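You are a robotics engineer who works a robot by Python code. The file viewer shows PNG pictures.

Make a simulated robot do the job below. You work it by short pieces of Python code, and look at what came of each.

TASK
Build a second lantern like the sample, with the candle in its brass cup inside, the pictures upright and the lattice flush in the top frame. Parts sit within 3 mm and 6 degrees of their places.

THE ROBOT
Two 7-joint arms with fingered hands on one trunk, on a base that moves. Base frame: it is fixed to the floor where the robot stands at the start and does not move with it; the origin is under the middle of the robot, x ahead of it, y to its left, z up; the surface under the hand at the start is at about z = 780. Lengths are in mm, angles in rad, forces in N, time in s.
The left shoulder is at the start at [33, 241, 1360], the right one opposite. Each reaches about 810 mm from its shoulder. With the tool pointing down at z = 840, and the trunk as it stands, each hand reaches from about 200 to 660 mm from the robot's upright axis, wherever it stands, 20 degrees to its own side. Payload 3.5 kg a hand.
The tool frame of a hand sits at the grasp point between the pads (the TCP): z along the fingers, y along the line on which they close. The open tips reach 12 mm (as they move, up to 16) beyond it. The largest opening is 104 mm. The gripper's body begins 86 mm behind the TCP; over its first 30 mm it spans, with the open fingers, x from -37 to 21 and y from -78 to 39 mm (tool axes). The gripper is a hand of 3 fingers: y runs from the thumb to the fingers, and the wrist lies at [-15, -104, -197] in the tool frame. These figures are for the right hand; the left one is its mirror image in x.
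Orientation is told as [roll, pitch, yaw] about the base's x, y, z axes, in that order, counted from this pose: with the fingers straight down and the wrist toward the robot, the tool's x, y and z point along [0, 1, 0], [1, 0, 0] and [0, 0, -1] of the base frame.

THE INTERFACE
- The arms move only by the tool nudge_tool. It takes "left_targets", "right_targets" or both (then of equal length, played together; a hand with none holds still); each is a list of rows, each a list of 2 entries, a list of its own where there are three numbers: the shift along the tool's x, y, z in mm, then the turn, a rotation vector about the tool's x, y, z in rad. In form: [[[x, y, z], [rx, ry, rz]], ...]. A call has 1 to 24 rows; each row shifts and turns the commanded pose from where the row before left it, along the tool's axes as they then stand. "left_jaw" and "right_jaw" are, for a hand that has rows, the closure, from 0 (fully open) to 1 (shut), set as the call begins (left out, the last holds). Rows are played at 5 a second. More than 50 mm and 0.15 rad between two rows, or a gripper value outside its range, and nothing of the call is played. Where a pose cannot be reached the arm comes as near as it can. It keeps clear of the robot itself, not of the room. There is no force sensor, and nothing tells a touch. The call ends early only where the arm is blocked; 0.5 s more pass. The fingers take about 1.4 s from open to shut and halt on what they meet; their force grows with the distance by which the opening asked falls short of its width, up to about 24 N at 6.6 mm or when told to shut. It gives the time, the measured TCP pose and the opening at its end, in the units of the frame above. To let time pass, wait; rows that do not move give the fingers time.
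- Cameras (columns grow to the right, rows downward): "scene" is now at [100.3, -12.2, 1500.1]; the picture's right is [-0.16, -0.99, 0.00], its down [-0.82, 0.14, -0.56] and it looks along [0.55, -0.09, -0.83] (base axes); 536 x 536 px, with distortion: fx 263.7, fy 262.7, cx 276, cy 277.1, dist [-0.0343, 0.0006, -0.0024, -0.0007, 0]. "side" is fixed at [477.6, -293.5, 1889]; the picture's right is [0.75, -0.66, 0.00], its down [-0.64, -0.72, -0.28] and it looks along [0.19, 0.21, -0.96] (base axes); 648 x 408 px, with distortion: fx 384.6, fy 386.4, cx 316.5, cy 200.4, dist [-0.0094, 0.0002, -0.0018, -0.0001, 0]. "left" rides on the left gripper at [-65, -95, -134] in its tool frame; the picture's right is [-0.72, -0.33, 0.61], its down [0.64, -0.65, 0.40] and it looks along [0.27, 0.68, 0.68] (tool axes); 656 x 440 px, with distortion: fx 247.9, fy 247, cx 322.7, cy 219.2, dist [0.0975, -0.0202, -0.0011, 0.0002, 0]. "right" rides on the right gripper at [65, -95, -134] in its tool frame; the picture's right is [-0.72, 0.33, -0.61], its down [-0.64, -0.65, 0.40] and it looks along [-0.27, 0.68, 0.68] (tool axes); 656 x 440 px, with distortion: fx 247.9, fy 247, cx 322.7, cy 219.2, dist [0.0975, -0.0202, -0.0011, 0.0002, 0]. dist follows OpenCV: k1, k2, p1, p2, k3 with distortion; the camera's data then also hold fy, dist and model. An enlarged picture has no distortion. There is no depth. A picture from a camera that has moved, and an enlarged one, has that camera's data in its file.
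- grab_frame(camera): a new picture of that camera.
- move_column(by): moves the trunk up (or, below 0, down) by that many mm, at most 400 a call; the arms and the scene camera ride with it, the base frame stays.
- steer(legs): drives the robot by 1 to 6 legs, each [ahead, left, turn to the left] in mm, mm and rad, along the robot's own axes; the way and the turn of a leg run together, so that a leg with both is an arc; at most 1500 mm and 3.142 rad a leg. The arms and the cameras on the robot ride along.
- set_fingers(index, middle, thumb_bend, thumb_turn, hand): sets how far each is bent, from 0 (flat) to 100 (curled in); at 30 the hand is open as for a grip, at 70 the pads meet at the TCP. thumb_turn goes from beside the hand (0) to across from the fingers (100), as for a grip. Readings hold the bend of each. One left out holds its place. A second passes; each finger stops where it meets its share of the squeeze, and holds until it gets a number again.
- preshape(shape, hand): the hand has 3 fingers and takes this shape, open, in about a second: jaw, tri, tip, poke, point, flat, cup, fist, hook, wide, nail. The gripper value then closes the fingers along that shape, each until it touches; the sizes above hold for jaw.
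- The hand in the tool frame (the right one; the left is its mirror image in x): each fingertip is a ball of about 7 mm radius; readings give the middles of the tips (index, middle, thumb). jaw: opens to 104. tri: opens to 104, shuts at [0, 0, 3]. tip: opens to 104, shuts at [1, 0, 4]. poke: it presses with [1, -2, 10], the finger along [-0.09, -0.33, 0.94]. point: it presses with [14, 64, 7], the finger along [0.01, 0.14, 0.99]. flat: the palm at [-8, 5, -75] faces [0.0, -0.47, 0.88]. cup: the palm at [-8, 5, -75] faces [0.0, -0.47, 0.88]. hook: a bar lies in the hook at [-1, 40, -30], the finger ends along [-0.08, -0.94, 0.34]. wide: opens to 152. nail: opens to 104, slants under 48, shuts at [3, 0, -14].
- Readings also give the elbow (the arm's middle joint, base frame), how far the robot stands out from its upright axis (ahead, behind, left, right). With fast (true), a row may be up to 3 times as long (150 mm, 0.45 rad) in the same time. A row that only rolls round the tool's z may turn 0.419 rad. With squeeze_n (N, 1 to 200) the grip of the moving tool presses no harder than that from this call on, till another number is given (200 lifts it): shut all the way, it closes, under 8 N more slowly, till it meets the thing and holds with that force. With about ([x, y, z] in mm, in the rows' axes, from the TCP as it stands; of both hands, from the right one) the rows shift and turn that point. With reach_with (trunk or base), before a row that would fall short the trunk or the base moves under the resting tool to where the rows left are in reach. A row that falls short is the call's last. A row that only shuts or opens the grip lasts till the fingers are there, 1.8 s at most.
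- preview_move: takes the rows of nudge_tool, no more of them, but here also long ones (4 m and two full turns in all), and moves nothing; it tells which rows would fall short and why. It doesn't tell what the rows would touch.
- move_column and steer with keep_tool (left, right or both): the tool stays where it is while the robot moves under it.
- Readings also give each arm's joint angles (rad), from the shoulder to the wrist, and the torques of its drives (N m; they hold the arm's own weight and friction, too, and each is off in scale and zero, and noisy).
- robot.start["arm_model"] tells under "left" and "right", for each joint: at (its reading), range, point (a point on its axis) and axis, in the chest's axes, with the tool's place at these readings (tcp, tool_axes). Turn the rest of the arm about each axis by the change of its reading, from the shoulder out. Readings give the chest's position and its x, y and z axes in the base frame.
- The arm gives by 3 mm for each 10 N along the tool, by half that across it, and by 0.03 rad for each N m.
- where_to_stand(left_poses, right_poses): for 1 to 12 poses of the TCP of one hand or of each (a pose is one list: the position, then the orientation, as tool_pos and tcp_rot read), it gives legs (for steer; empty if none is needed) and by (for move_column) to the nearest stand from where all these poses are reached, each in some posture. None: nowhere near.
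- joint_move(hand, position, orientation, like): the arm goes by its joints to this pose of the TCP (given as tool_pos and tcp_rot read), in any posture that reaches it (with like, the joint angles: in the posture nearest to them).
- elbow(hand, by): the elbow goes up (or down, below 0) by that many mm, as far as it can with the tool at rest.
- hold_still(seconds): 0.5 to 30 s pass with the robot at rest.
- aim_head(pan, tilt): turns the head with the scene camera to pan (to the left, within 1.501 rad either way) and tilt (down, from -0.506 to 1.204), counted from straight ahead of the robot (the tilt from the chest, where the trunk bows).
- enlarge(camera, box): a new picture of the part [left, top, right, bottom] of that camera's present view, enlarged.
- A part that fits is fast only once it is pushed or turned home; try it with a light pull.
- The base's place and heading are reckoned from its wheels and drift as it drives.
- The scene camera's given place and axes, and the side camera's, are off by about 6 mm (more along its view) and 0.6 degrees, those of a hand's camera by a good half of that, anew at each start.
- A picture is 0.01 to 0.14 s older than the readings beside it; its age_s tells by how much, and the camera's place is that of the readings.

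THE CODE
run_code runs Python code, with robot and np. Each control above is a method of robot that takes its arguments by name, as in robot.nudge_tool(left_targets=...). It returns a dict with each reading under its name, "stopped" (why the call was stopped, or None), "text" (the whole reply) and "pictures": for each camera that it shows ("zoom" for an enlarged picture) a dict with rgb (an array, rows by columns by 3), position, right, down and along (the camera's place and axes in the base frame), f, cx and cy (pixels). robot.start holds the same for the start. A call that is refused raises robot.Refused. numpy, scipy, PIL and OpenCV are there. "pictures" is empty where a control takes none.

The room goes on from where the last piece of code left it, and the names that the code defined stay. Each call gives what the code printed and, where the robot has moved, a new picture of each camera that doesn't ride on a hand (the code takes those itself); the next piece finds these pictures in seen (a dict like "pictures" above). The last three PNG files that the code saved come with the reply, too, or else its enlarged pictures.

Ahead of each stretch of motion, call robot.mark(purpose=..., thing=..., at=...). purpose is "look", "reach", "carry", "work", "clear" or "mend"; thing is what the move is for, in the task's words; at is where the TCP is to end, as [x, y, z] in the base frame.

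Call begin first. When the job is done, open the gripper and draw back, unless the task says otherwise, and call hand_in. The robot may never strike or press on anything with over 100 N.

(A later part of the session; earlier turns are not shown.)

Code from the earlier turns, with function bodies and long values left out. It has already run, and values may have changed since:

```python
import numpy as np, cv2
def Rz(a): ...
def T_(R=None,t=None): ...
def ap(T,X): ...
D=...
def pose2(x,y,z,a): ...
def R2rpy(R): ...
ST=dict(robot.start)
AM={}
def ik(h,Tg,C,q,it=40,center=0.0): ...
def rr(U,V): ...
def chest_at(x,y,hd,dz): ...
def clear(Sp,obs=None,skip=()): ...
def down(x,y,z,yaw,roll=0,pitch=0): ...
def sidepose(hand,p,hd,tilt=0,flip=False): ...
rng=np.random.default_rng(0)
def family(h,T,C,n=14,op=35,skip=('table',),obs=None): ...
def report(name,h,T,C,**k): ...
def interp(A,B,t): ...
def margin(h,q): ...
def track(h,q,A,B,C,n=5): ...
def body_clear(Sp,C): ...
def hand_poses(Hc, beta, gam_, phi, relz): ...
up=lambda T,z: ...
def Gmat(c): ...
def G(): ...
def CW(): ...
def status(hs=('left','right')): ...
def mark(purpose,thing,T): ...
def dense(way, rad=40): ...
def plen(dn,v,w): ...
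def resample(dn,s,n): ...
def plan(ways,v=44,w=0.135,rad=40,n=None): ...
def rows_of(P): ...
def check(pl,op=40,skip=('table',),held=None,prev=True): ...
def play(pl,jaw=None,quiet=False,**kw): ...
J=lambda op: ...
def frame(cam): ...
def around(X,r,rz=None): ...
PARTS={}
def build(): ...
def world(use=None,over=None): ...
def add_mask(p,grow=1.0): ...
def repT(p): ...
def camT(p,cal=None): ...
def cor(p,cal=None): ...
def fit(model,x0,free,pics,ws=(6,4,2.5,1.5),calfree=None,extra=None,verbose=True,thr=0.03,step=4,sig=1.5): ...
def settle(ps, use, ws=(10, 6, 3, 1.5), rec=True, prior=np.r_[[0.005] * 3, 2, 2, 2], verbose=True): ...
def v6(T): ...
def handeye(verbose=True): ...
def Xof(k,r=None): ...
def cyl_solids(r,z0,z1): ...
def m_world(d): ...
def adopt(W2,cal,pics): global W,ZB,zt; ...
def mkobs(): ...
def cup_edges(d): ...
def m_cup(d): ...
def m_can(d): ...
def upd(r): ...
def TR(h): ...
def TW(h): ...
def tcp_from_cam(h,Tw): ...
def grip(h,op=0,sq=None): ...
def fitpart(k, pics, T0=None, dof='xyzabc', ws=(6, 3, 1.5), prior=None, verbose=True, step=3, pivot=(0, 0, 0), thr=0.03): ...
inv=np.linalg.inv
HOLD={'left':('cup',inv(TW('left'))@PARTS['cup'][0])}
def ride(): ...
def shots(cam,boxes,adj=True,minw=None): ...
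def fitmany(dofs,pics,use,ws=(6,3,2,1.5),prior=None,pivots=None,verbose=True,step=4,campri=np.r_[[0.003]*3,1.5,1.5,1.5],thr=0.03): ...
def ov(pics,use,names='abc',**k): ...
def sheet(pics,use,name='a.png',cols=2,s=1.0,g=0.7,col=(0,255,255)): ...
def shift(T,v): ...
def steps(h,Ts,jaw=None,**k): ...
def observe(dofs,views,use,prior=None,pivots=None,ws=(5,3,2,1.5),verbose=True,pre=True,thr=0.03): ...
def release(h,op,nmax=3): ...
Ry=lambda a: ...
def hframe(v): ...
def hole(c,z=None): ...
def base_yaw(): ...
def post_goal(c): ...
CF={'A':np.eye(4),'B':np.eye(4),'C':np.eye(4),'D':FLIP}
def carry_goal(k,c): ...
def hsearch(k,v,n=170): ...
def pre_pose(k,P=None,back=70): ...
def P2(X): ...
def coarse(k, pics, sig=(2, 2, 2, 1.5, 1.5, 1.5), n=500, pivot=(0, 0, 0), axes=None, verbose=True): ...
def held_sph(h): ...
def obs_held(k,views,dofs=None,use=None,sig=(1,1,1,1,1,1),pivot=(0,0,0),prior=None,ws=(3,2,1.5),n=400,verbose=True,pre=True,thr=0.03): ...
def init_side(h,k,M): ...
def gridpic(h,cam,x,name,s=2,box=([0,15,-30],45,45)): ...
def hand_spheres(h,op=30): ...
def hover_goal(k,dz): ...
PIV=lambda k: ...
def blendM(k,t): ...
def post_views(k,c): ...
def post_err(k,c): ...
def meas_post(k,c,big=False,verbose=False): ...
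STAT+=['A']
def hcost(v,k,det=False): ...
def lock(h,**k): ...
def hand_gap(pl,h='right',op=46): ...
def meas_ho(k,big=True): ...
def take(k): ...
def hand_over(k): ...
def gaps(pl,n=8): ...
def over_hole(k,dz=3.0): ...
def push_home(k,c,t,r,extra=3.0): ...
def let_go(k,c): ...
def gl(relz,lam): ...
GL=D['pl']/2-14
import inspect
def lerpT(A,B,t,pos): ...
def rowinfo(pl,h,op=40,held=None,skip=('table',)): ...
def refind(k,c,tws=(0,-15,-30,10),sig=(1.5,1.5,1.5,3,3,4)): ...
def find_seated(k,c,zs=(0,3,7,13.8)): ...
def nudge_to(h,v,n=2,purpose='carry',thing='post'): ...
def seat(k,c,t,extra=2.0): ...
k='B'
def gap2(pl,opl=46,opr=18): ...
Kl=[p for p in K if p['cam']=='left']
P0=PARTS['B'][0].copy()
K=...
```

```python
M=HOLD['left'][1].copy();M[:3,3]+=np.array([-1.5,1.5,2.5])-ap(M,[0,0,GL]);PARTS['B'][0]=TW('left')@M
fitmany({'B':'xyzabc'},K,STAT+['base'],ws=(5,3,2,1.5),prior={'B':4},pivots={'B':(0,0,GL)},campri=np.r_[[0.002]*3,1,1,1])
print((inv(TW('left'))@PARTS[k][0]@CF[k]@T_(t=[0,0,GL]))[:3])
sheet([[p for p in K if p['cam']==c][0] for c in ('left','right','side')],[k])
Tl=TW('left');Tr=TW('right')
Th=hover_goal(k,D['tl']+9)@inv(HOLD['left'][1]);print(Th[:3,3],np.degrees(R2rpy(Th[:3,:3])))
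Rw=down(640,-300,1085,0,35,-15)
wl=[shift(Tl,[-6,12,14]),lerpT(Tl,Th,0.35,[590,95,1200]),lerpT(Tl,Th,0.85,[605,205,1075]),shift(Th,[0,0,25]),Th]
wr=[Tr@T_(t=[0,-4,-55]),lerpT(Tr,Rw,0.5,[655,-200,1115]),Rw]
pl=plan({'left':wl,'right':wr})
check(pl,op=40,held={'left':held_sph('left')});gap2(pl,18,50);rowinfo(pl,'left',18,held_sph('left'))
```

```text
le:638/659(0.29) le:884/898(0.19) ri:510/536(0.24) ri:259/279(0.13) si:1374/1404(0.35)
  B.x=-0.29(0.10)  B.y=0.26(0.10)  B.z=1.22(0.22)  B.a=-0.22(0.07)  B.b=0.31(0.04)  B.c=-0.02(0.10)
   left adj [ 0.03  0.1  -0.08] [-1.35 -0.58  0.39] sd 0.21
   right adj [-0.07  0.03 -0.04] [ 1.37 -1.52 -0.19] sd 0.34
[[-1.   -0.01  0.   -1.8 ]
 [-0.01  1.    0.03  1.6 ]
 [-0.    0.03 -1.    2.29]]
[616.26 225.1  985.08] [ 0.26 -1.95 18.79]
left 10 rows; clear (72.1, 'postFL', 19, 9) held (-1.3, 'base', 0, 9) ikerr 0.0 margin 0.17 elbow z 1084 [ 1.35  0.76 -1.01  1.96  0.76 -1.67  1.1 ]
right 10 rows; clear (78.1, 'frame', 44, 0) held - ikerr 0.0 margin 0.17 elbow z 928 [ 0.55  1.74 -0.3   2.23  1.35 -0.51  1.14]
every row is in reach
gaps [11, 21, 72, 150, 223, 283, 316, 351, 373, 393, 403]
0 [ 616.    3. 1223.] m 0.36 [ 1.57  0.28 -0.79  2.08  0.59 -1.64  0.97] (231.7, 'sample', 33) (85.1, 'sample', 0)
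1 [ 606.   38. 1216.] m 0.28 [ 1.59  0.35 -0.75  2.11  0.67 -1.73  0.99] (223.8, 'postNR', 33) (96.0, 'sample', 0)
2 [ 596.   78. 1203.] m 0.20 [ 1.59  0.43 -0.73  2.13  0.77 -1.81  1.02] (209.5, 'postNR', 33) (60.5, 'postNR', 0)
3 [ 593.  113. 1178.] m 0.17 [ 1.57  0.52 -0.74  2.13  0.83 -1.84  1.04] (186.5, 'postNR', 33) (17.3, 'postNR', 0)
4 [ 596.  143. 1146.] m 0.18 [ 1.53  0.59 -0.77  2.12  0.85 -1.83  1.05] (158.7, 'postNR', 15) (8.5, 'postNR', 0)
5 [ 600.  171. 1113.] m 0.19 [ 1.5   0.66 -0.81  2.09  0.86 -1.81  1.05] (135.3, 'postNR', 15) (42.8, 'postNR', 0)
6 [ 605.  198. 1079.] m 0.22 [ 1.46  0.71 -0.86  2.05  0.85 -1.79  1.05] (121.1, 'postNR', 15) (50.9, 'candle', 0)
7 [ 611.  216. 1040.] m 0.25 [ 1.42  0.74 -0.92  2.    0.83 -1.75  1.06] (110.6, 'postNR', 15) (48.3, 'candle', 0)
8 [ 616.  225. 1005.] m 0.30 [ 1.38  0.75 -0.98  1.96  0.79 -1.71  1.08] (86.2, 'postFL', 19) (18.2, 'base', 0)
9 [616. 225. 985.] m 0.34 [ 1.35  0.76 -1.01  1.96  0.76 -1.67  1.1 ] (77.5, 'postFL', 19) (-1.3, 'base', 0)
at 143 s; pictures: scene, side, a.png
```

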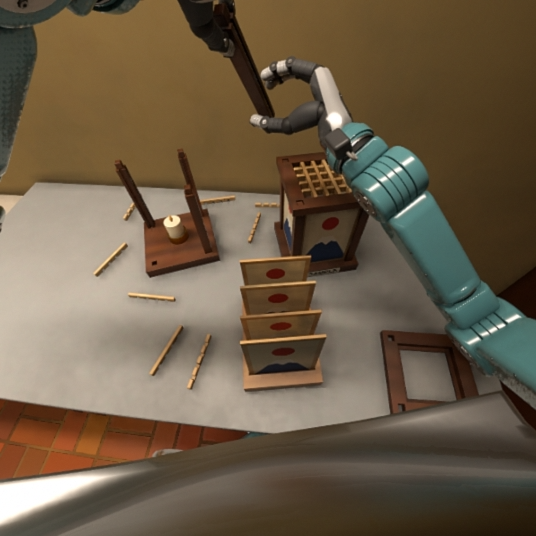

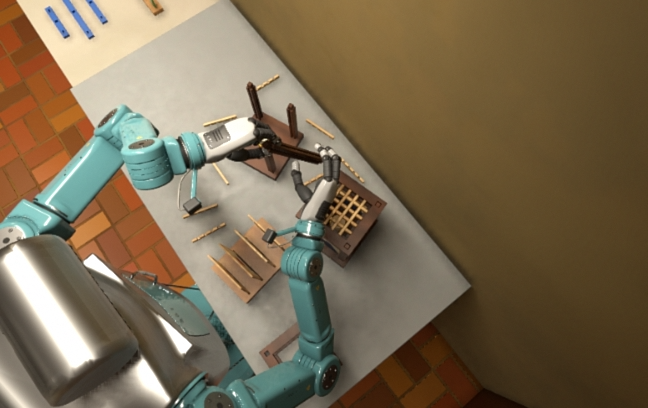

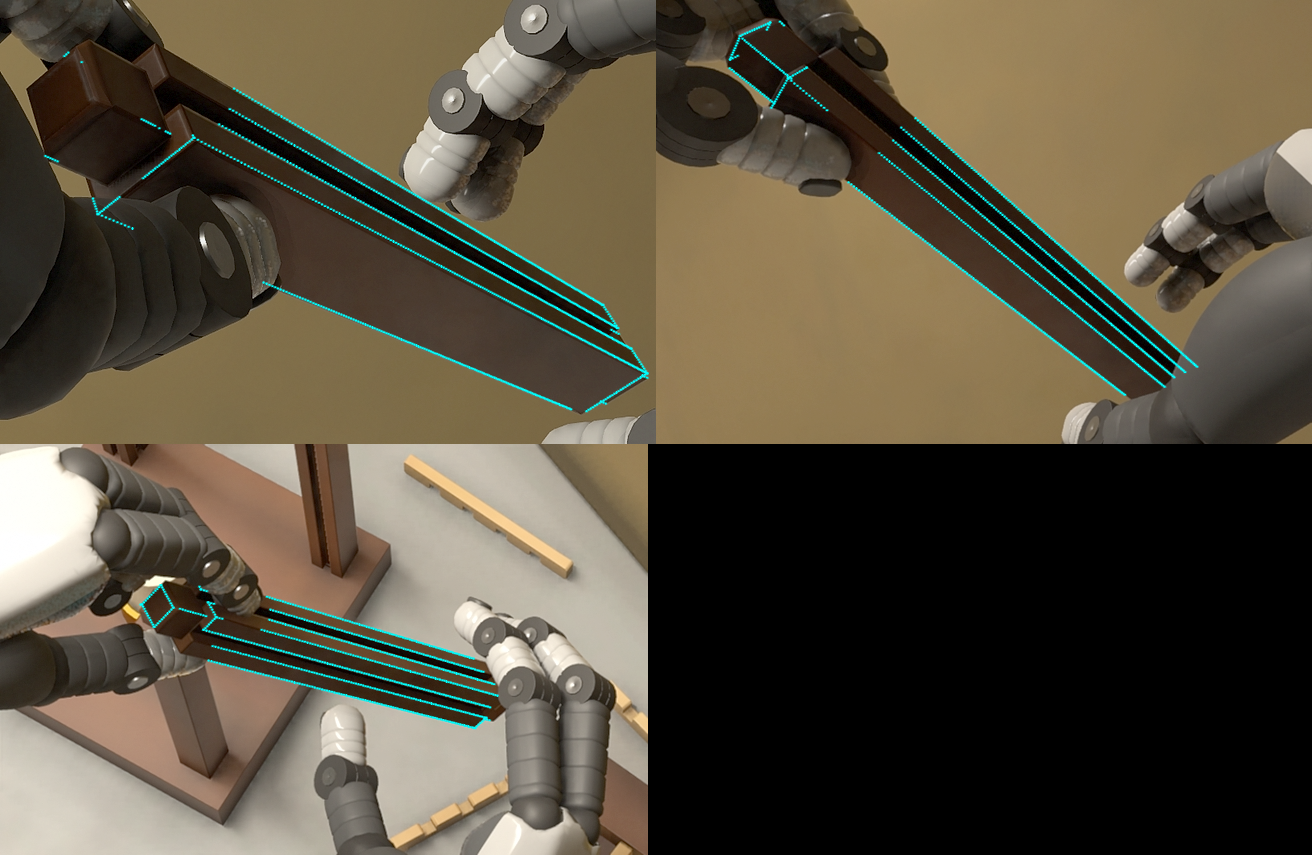

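```python
wl=[shift(Tl,[-6,12,14]),lerpT(Tl,Th,0.45,[592,165,1210]),lerpT(Tl,Th,0.85,[606,222,1085]),shift(Th,[0,0,25]),Th]
pl=plan({'left':wl,'right':wr},v=38)
check(pl,op=40,held={'left':held_sph('left')});gap2(pl,18,50)
hs=held_sph('left');cl=[]
for T in pl['left'][1:-1]:
    Sp=hs.copy();Sp[:,:3]=ap(T,Sp[:,:3]);cl.append(clear(Sp,skip=('table','base'))[0])
print(cl)
if min(cl)>25:
    mark('carry','post',Th);play(pl,jaw={'right':J(36)})
    t,r,K=meas_post(k,'NL',True)
```

```text
left 13 rows; clear (72.1, 'postFL', 19, 12) held (-1.3, 'base', 0, 12) ikerr 0.0 margin 0.22 elbow z 1092 [ 1.38  0.78 -1.06  1.96  0.79 -1.64  1.12]
right 13 rows; clear (77.6, 'frame', 44, 0) held - ikerr 0.0 margin 0.17 elbow z 927 [ 0.54  1.75 -0.3   2.23  1.35 -0.5   1.14]
every row is in reach
gaps [11, 17, 51, 107, 167, 228, 288, 331, 347, 365, 377, 385, 395, 403]
[84.7, 96.2, 94.0, 66.4, 54.1, 47.1, 51.0, 69.2, 63.1, 50.0, 51.1, 44.4]
left at [617.39 227.41 982.6 ] [ 0.26 -1.83 18.64] err [ 1.13  2.32 -2.48] [-0.03  0.11 -0.15] open 11.3 elb [329.0, 385.6, 1067.2]
right at [ 640.87 -299.61 1081.81] [ 35.33 -15.31  -0.38] err [ 0.87  0.39 -3.19] [ 0.32 -0.31 -0.29] open 36.6 elb [284.0, -601.9, 1207.3]
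fit med 0.22 n 12483 [[-0.9, 11.7, 3.6], [9.1, -2.2, -58.2], [0.0, -13.3, 2.9]]
B tip-hole [ 1.98 -1.02  7.11] rot err [-0.94 -0.87  0.34] top off [-0.83  2.02 20.82]
at 147 s; pictures: scene, side, a.png
```

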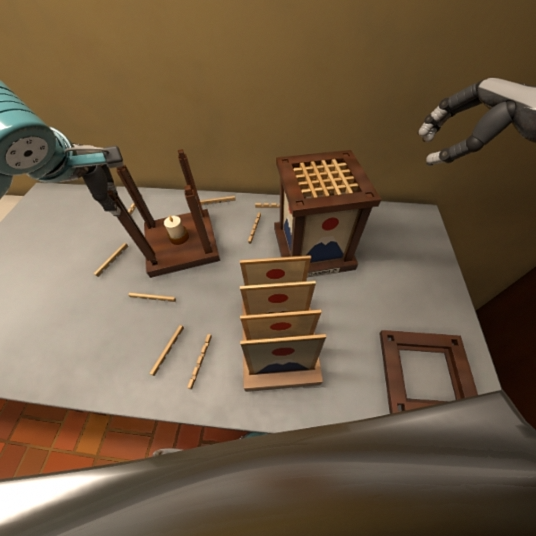

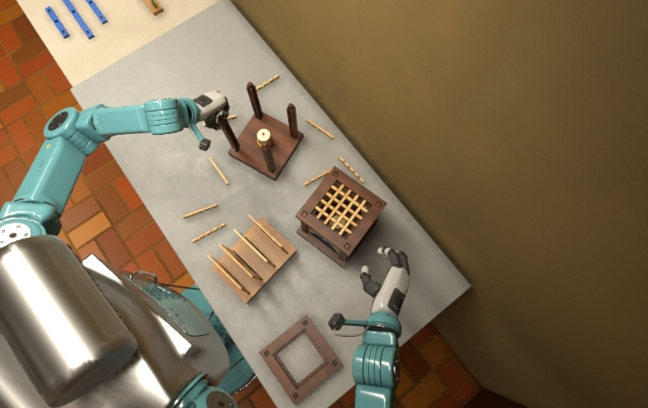

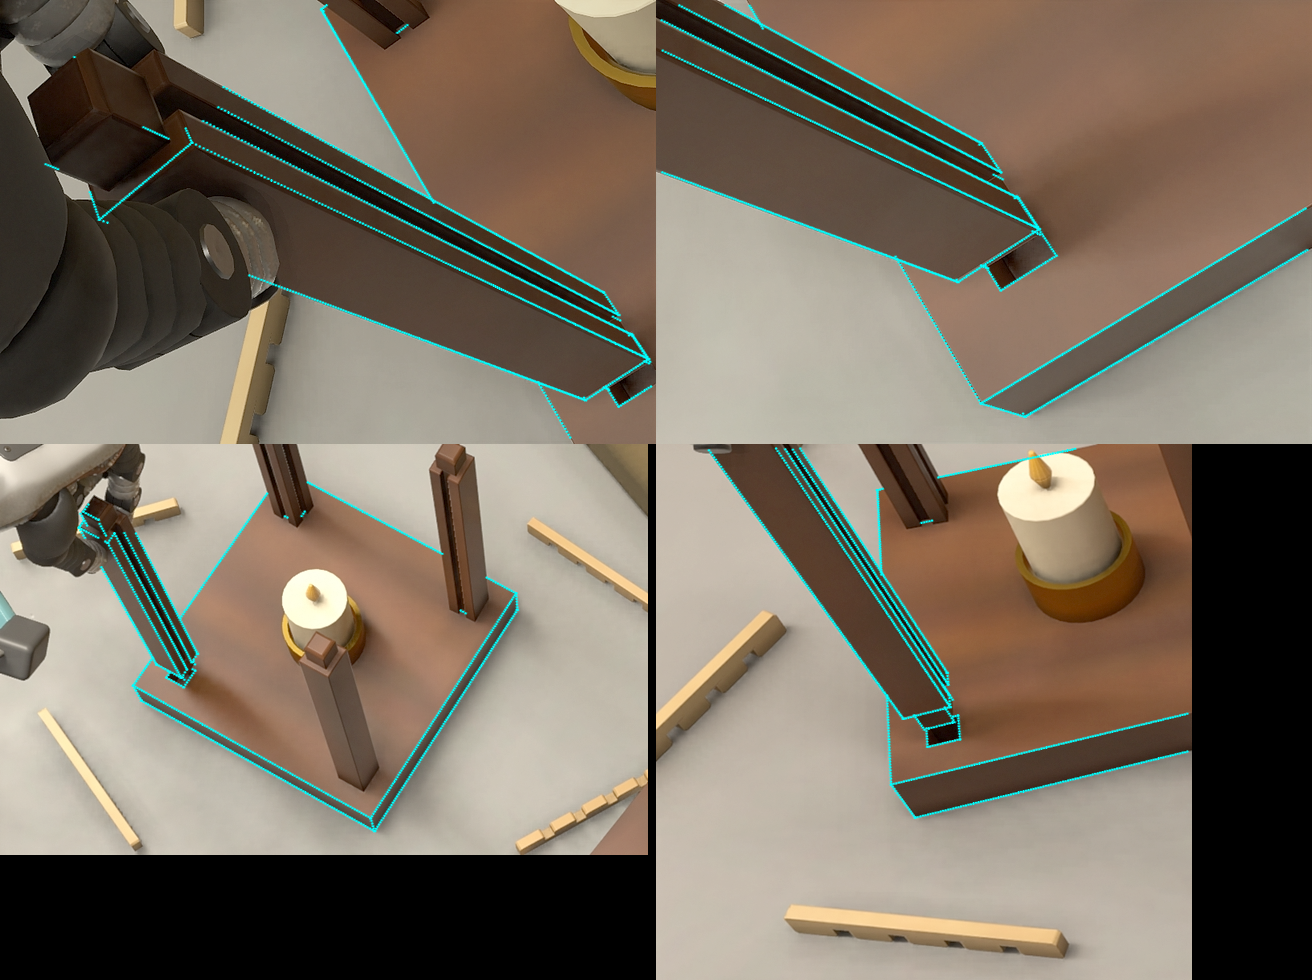

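```python
nudge_to('left',[-t[0],-t[1],-(t[2]-1.6)],n=3)
t,r,K=meas_post(k,'NL')
```

```text
left at [614.99 226.92 977.  ] [ 0.26 -1.83 18.64] err [ 0.96 -1.27 -0.01] [-0.09  0.05 -0.01] open 11.3 elb [324.8, 391.0, 1067.8]
fit med 0.23 n 12427 [[-0.9, 11.7, 3.6], [9.1, -2.2, -58.2], [0.0, -13.3, 2.9]]
B tip-hole [ 0.2  -1.48  2.04] rot err [-1.02 -0.94  0.24] top off [-2.85  1.79 15.74]
at 148 s; pictures: scene, side, a.png
```

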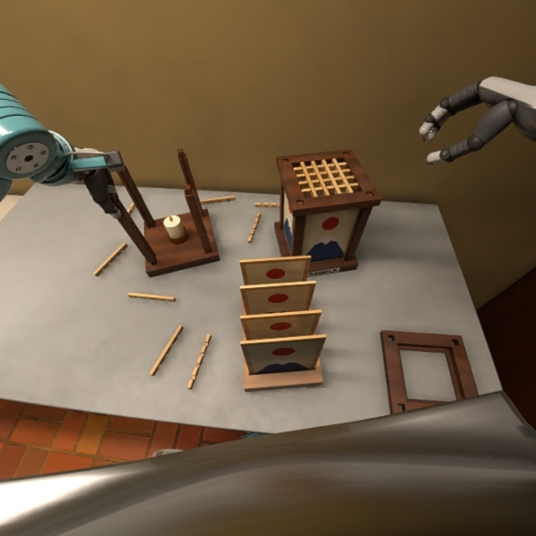

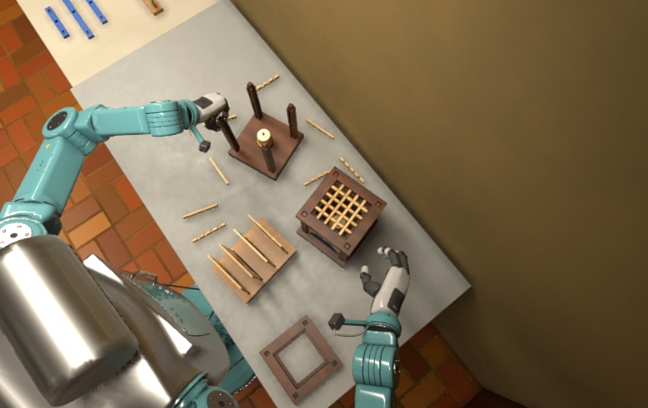

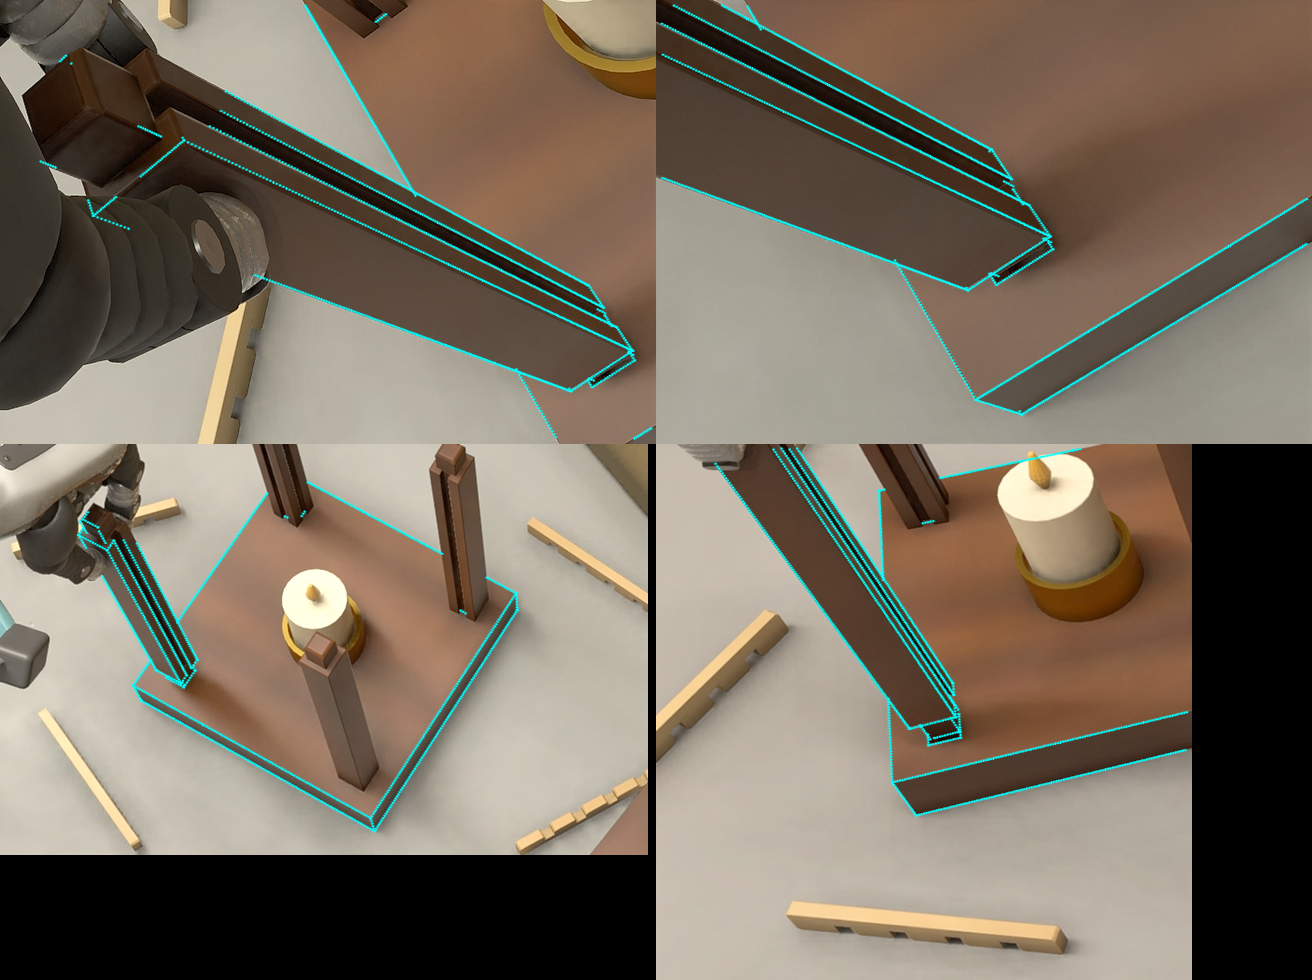

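```python
nudge_to('left',[-t[0],-t[1],-(t[2]-0.3)],n=2)
t,r,K=meas_post(k,'NL')
tb=PARTS['base'][0][:3,:3].T@t;print(tb)
if np.abs(tb[:2]).max()<1.15:
    seat(k,'NL',t)
    t,r,K=find_seated(k,'NL',zs=(0,))
```

```text
left at [613.39 227.42 976.1 ] [ 0.26 -1.83 18.64] err [-0.38 -0.97  0.23] [-0.15  0.06  0.05] open 11.3 elb [322.3, 388.8, 1065.6]
fit med 0.22 n 12444 [[-0.9, 11.7, 3.6], [9.1, -2.2, -58.2], [0.0, -13.3, 2.9]]
B tip-hole [ 0.48 -1.15  1.39] rot err [-1.36 -1.04  0.26] top off [-2.9   3.22 15.07]
[ 0.1  -1.24  1.4 ]
at 148 s; pictures: scene, side, a.png
```

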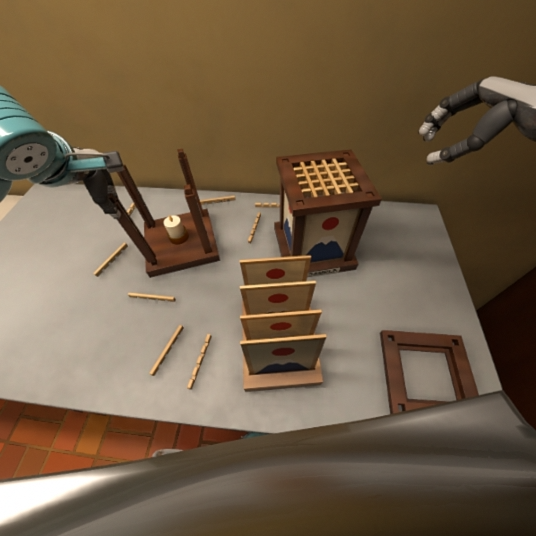

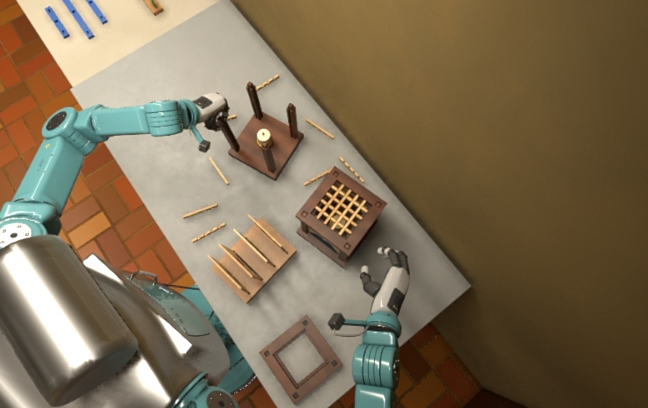

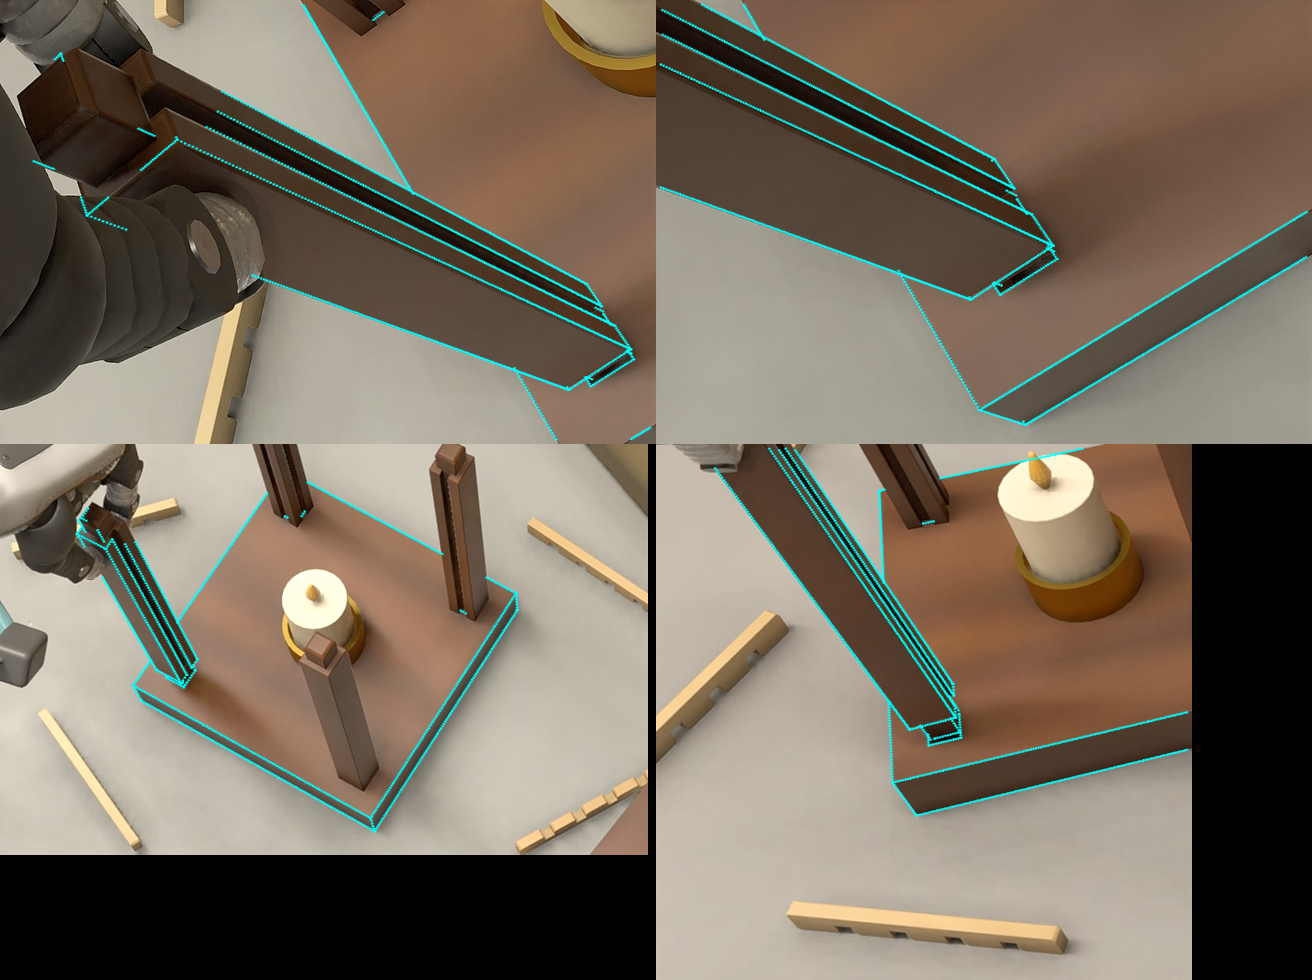

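```python
T0=TW('left');T1=shift(T0,[-0.4,1.1,-0.8]);T2=shift(T1,[0,0,-2]);T3=shift(T1,[0,0,-4.5])
mark('work','post',shift(T1,[0,0,-14]));steps('left',[T1,T2,T3])
t,r,K=meas_post(k,'NL')
if t[2]<-2 and np.abs(t[:2]).max()<1.3:
    T=TW('left');d=ap(hover_goal(k,0),PIV(k))-ap(PARTS[k][0],PIV(k));Tb=shift(T,d)
    mark('work','post',Tb);steps('left',[shift(Tb,[0,0,5]),shift(Tb,[0,0,0.5]),shift(Tb,[0,0,-2])])
    t,r,K=find_seated(k,'NL',zs=(0,))
```

```text
left at [614.09 227.92 970.4 ] [ 0.26 -1.83 18.64] err [ 0.59 -1.38 -0.95] [-0.1   0.12  0.04] open 11.3 elb [322.2, 390.2, 1064.6]
fit med 0.24 n 12407 [[-0.9, 11.7, 3.6], [9.1, -2.2, -58.2], [0.0, -13.3, 2.9]]
B tip-hole [ 0.08 -0.11 -4.15] rot err [-1.42 -0.96  0.02] top off [-3.03  4.48  9.52]
left at [616.59 224.41 960.8 ] [ 0.2  -2.06 18.58] err [ 0.2  -0.75  1.28] [-0.09 -0.16 -0.04] open 11.3 elb [319.9, 383.4, 1059.8]
0 12208 B tip-hole [  0.18  -0.38 -13.38] rot err [-0.02 -0.25  0.27] top off [-0.64 -0.32  0.38]
B tip-hole [  0.18  -0.38 -13.38] rot err [-0.02 -0.25  0.27] top off [-0.64 -0.32  0.38]
at 150 s; pictures: scene, side, a.png
```

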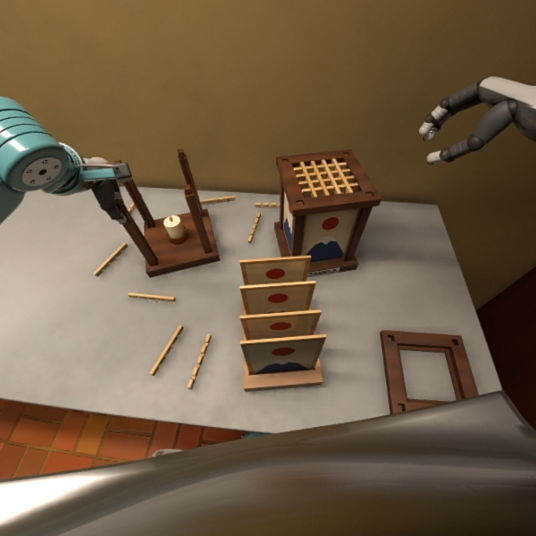

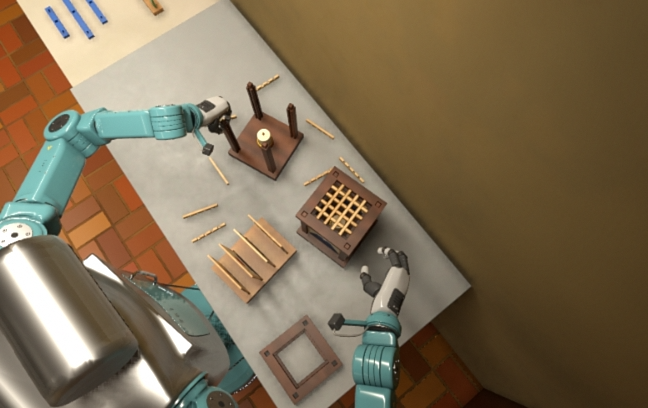

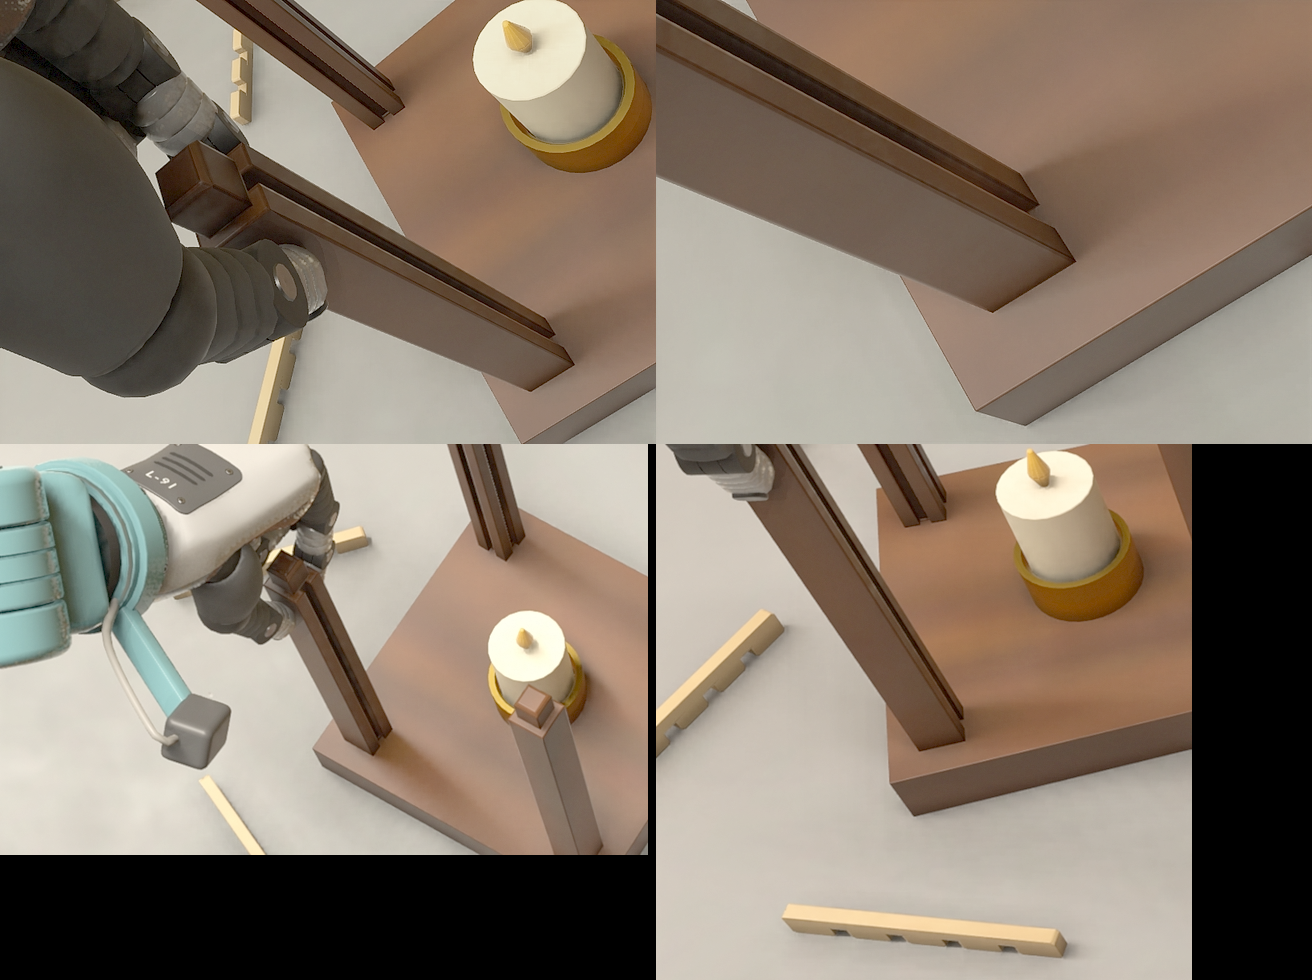

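```python
HOLD.pop('left',None);PARTS['B'][0]=hover_goal('B',0)
let_go('B','NL')
POSTS={'A':'FL','D':'FR','C':'NR','B':'NL'}
def post_top(k): 
    return around(hole(POSTS[k])+[0,0,D['pl']],16,22)
vw={'left':['base']+[post_top(k_) for k_ in 'ADC'],'side':['base']+[post_top(k_) for k_ in 'ADCB'],'scene':['base','sample']+[post_top(k_) for k_ in 'ADCB'],'right':['base','sample']+[post_top(k_) for k_ in 'ADCB']}
K=observe({k_:'xyabc' for k_ in 'ABCD'},vw,[s for s in STAT if s not in 'ABCD']+['base'],prior={k_:1.5 for k_ in 'ABCD'},pivots={k_:(0,0,85 if k_=='D' else -85) for k_ in 'ABCD'},ws=(4,2.5,1.5))
Bi=inv(PARTS['base'][0])
for k_ in 'ADCB':
    P=PARTS[k_][0];sg=-1 if k_=='D' else 1
    print(k_,POSTS[k_],'foot',ap(Bi,ap(P,[0,0,-sg*D['pl']/2])),'top',ap(Bi,ap(P,[0,0,sg*D['pl']/2])),'x axis',(Bi@P)[:3,0])
sheet([p for p in K if p['cam']=='side'][1:5],list('ABCD'))
```

```text
left opening 51.9 tries 1 t 151.9
B tip-hole [  0.04  -0.32 -13.76] rot err [ 0.37 -0.11  1.1 ] top off [-0.31 -1.5  -0.  ]
  le:1707/1736(0.23) le:560/581(0.26) le:364/419(0.19) le:1355/1421(0.25) si:1644/1662(0.17) si:699/707(0.22) si:1137/1141(0.28) si:955/973(0.31) sc:1761/1783(0.26) sc:1234/1254(0.19) sc:323/344(0.34) sc:619/626(0.38) sc:1429/1449(0.33) sc:924/945(0.26) ri:1214/1329(0.24) ri:1717/1754(0.26) ri:344/345(0.36) ri:1376/1404(0.45)
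  A.x=-0.19(0.06)  A.y=-0.18(0.07)  A.a=-0.13(0.03)  A.b=0.15(0.03)  A.c=0.54(0.11)  B.x=0.05(0.09)  B.y=0.10(0.10)  B.a=0.05(0.05)  B.b=-0.03(0.04)  B.c=0.18(0.17)  C.x=0.15(0.06)  C.y=-0.37(0.05)  C.a=-0.09(0.02)  C.b=0.20(0.03)  C.c=-2.70(0.13)  D.x=0.03(0.05)  D.y=0.05(0.05)  D.a=-0.01(0.02)  D.b=0.05(0.02)  D.c=-0.03(0.09)
   left adj [ 0.05 -0.08  0.01] [-1.48 -0.39  1.32] sd 0.09
   scene adj [-0.01  0.01  0.  ] [-0.13  0.1   0.  ] sd 0.14
   right adj [ 0.06 -0.05  0.08] [ 2.05 -0.96  0.63] sd 0.07
A FL foot [64.09 64.11 23.43] top [ 64.17  64.36 194.74] x axis [-1.    0.04  0.  ]
D FR foot [ 64.36 -64.1   23.53] top [ 64.36 -63.95 194.83] x axis [-1.   -0.02  0.  ]
C NR foot [-64.31 -64.    23.59] top [-64.4  -63.89 194.89] x axis [1. 0. 0.]
B NL foot [-64.37  64.03  23.59] top [-65.14  63.17 194.89] x axis [ 0.02 -1.   -0.  ]
at 152 s; pictures: scene, side, a.png
```

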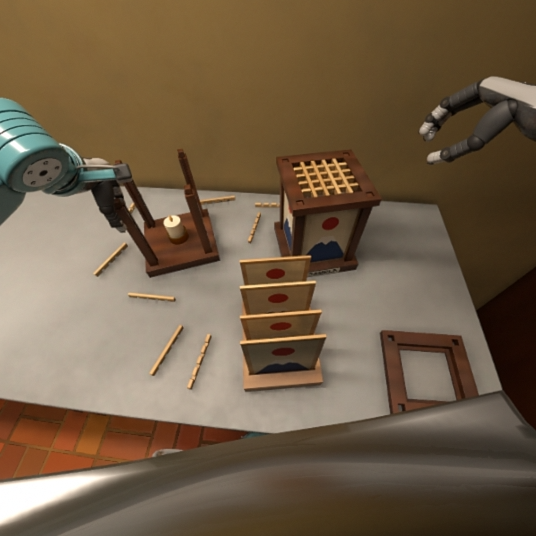

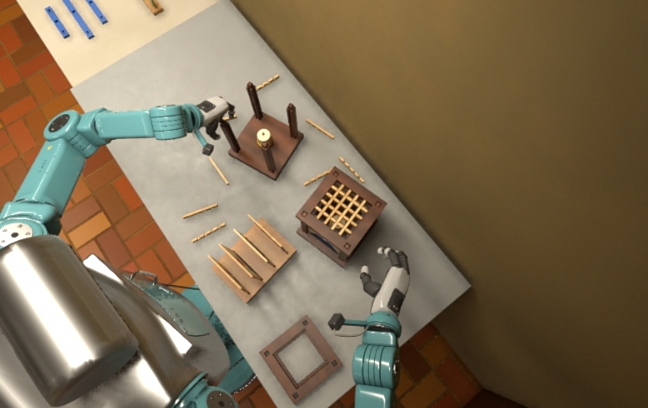

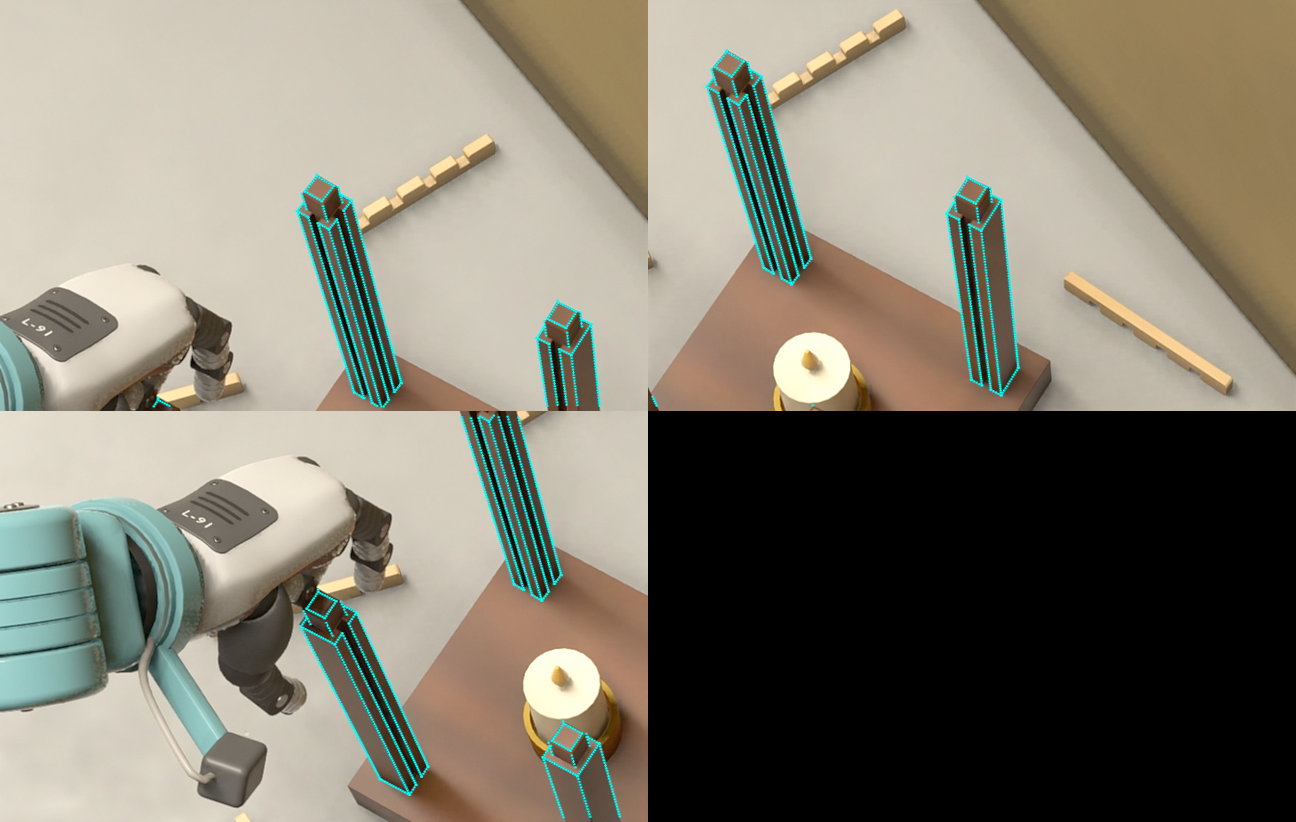

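```python
P1_=shots('scene',[Xof('sample'),np.r_[Xof('P1'),Xof('P4')]],adj=False)+shots('right',[Xof('sample'),np.r_[Xof('P1'),Xof('P4')]],adj=False)+shots('left',[np.r_[Xof('P1'),Xof('P4')]],adj=False)+shots('side',[np.r_[Xof('P1'),Xof('P4')]],adj=False)
sheet(P1_,None,g=0.6)
print(PARTS['P1'][1].reshape(-1,6).round(1));print(PARTS['P1'][2]);print(PARTS['P1'][0],PARTS['P4'][0])
```

```text
[[  -2.   -58.6 -168.     2.   -58.6 -168. ]
 [   2.   -58.6 -168.     2.    58.6 -168. ]
 [   2.    58.6 -168.    -2.    58.6 -168. ]
 [  -2.    58.6 -168.    -2.   -58.6 -168. ]
 [  -2.   -58.6    0.     2.   -58.6    0. ]
 [   2.   -58.6    0.     2.    58.6    0. ]
 [   2.    58.6    0.    -2.    58.6    0. ]
 [  -2.    58.6    0.    -2.   -58.6    0. ]
 [  -2.   -58.6 -168.    -2.   -58.6    0. ]
 [  -2.    58.6 -168.    -2.    58.6    0. ]
 [   2.   -58.6 -168.     2.   -58.6    0. ]
 [   2.    58.6 -168.     2.    58.6    0. ]]
[(np.float64(-2.00558514114153), np.float64(2.00558514114153), np.float64(-58.57674831690023), np.float64(58.57674831690023), -168, 0)]
[[  1.    -0.09   0.04 378.42]
 [  0.09   1.     0.   -75.61]
 [ -0.04   0.     1.   954.15]
 [  0.     0.     0.     1.  ]] [[  1.    -0.09  -0.04 515.83]
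 [  0.09   1.    -0.   -63.1 ]
 [  0.04  -0.     1.   954.24]
 [  0.     0.     0.     1.  ]]
at 152 s; pictures: a.png
```

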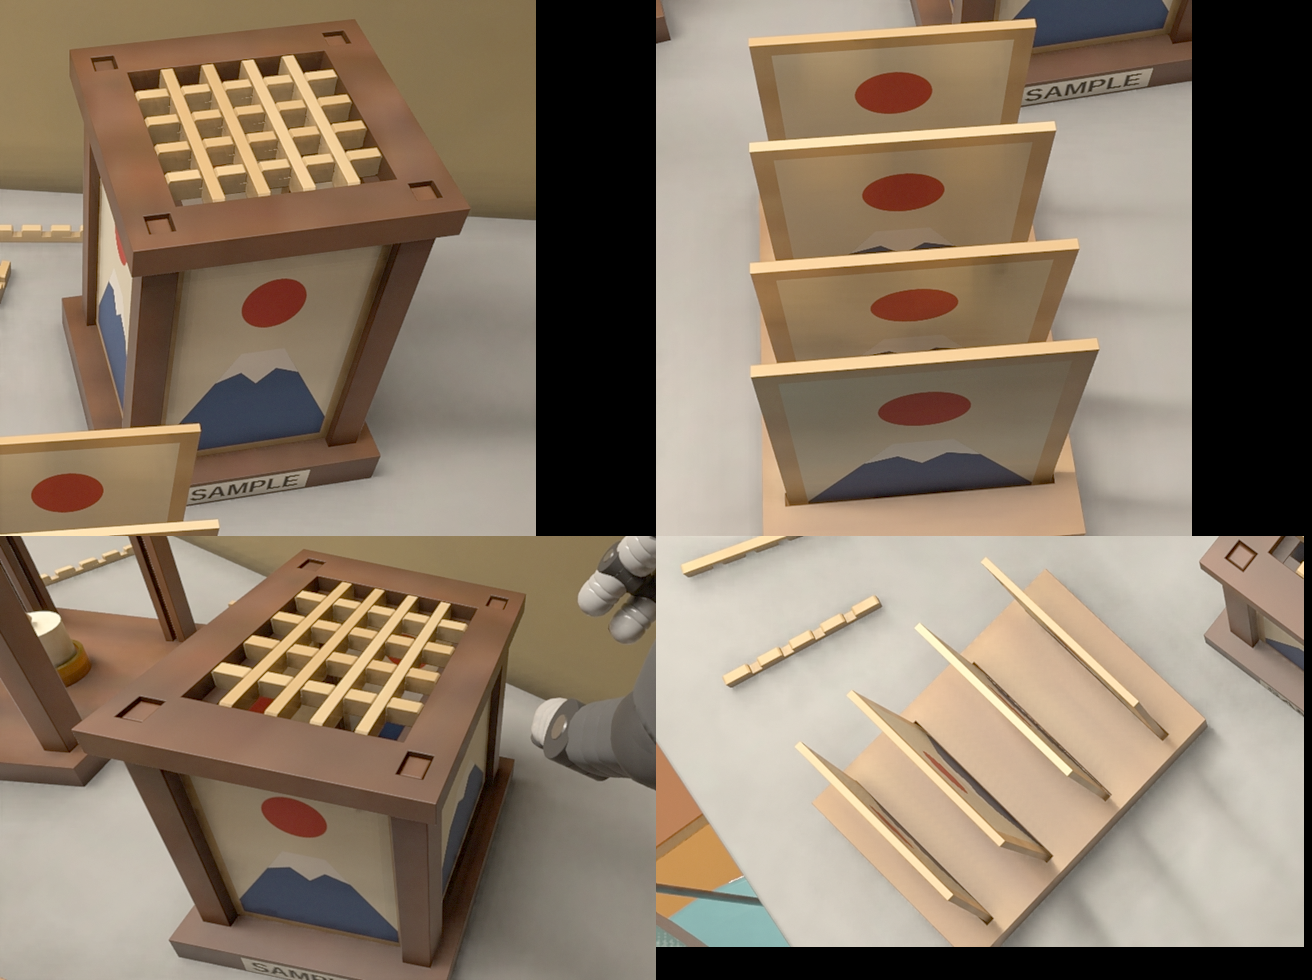

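```python
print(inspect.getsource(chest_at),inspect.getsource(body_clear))
Bt=PARTS['base'][0];by=base_yaw()
SL={'N':(-1,0,0),'F':(1,0,0),'L':(0,1,90),'R':(0,-1,90)}
def slot(s,dz=0,flip=0):
    a,b,y=SL[s];X=ap(PARTS['base'][0],[a*D['sp']/2,b*D['sp']/2,D['bt']+D['nH']+dz]);return pose2(*X,base_yaw()+y+flip)
GP=down(0,0,-3.5,0)   # tool in panel frame
def fr_grip(Fp,side):  # side 0 near,1 right,2 far,3 left (wrist toward that side)
    return Fp@T_(Rz(side*np.pi/2))@down(-67.3,0,13.5,0)
Ff=lambda a=0,dz=0:pose2(*ap(PARTS['base'][0],[0,0,D['bt']+D['pl']+dz]),base_yaw()+a)
def best_ik(h,T,C,tries=3):
    b=(1e9,0,None)
    for i in range(tries):
        q0=np.clip(AM[h]['q0']+(rng.normal(0,[.4,.5,.5,.3,.6,.3,.6]) if i else 0),AM[h]['lim'][:,0],AM[h]['lim'][:,1]);q,e=ik(h,T,C,q0,it=30,center=0.1)
        m=margin(h,q) if e<1 else -e/100
        if b[2] is None or m>b[1]: b=(e,m,q)
    return b
def wrist_d(h,T,C):
    s=1 if h=='right' else -1;return np.linalg.norm(ap(T,[-15*s,-104,-197])-ap(C,[20,-240.5*s,0]))
PS={}
for p in ['P1','P4']: PS[p]=PARTS[p][0]@GP;PS[p+'u']=shift(PS[p],[0,0,190])
for s in 'NFLR': PS[s+'in']=slot(s,194)@GP;PS[s]=slot(s)@GP
PS['fN']=fr_grip(PARTS['frame'][0],0);PS['fNp']=fr_grip(Ff(0,20),0);PS['fL']=fr_grip(PARTS['frame'][0],3);PS['fR']=fr_grip(PARTS['frame'][0],1);PS['fRp']=fr_grip(Ff(0,20),1)
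for st in [(110,250,10,0),(115,200,15,0),(110,200,25,0),(120,300,5,0),(110,150,25,0),(115,250,15,-50)]:
    C=chest_at(*st);print(st,' '.join('%s %d/%.2f'%(n,wrist_d('right',T,C),best_ik('right',T,C,2)[1]) for n,T in PS.items()))
```

```text
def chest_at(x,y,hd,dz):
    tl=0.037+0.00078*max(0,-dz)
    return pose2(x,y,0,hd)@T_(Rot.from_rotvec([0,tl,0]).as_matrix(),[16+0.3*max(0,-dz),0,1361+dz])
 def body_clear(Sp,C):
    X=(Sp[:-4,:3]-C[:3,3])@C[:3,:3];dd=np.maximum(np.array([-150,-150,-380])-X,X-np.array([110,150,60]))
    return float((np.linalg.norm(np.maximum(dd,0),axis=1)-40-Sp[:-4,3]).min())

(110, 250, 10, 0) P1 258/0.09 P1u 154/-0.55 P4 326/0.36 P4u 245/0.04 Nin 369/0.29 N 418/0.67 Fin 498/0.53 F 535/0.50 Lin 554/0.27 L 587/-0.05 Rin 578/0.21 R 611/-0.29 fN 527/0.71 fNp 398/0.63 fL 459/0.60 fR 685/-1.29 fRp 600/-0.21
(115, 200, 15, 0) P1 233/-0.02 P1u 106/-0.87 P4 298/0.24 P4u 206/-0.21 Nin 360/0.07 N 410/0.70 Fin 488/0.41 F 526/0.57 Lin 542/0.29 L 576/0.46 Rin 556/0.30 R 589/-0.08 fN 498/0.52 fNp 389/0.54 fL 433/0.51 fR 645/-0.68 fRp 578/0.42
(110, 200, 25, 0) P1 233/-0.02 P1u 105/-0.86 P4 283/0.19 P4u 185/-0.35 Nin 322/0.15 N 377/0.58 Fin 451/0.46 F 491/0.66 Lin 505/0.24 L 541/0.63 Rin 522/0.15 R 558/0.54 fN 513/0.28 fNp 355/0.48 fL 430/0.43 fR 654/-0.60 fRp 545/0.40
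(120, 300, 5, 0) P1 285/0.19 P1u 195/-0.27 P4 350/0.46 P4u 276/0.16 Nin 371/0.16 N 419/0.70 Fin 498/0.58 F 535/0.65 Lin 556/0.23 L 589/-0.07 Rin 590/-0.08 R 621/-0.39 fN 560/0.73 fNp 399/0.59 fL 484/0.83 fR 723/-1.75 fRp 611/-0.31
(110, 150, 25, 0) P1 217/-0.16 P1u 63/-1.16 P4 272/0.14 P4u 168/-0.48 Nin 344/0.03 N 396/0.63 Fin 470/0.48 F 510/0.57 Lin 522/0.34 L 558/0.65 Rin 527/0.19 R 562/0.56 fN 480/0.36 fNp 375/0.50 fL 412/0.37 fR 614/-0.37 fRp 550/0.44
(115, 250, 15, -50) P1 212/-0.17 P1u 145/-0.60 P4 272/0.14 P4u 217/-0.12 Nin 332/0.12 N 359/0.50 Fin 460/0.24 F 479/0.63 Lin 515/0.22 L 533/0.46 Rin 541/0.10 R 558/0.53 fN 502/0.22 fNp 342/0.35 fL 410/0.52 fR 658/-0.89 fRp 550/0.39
at 152 s; pictures: none, as the robot has not moved
```

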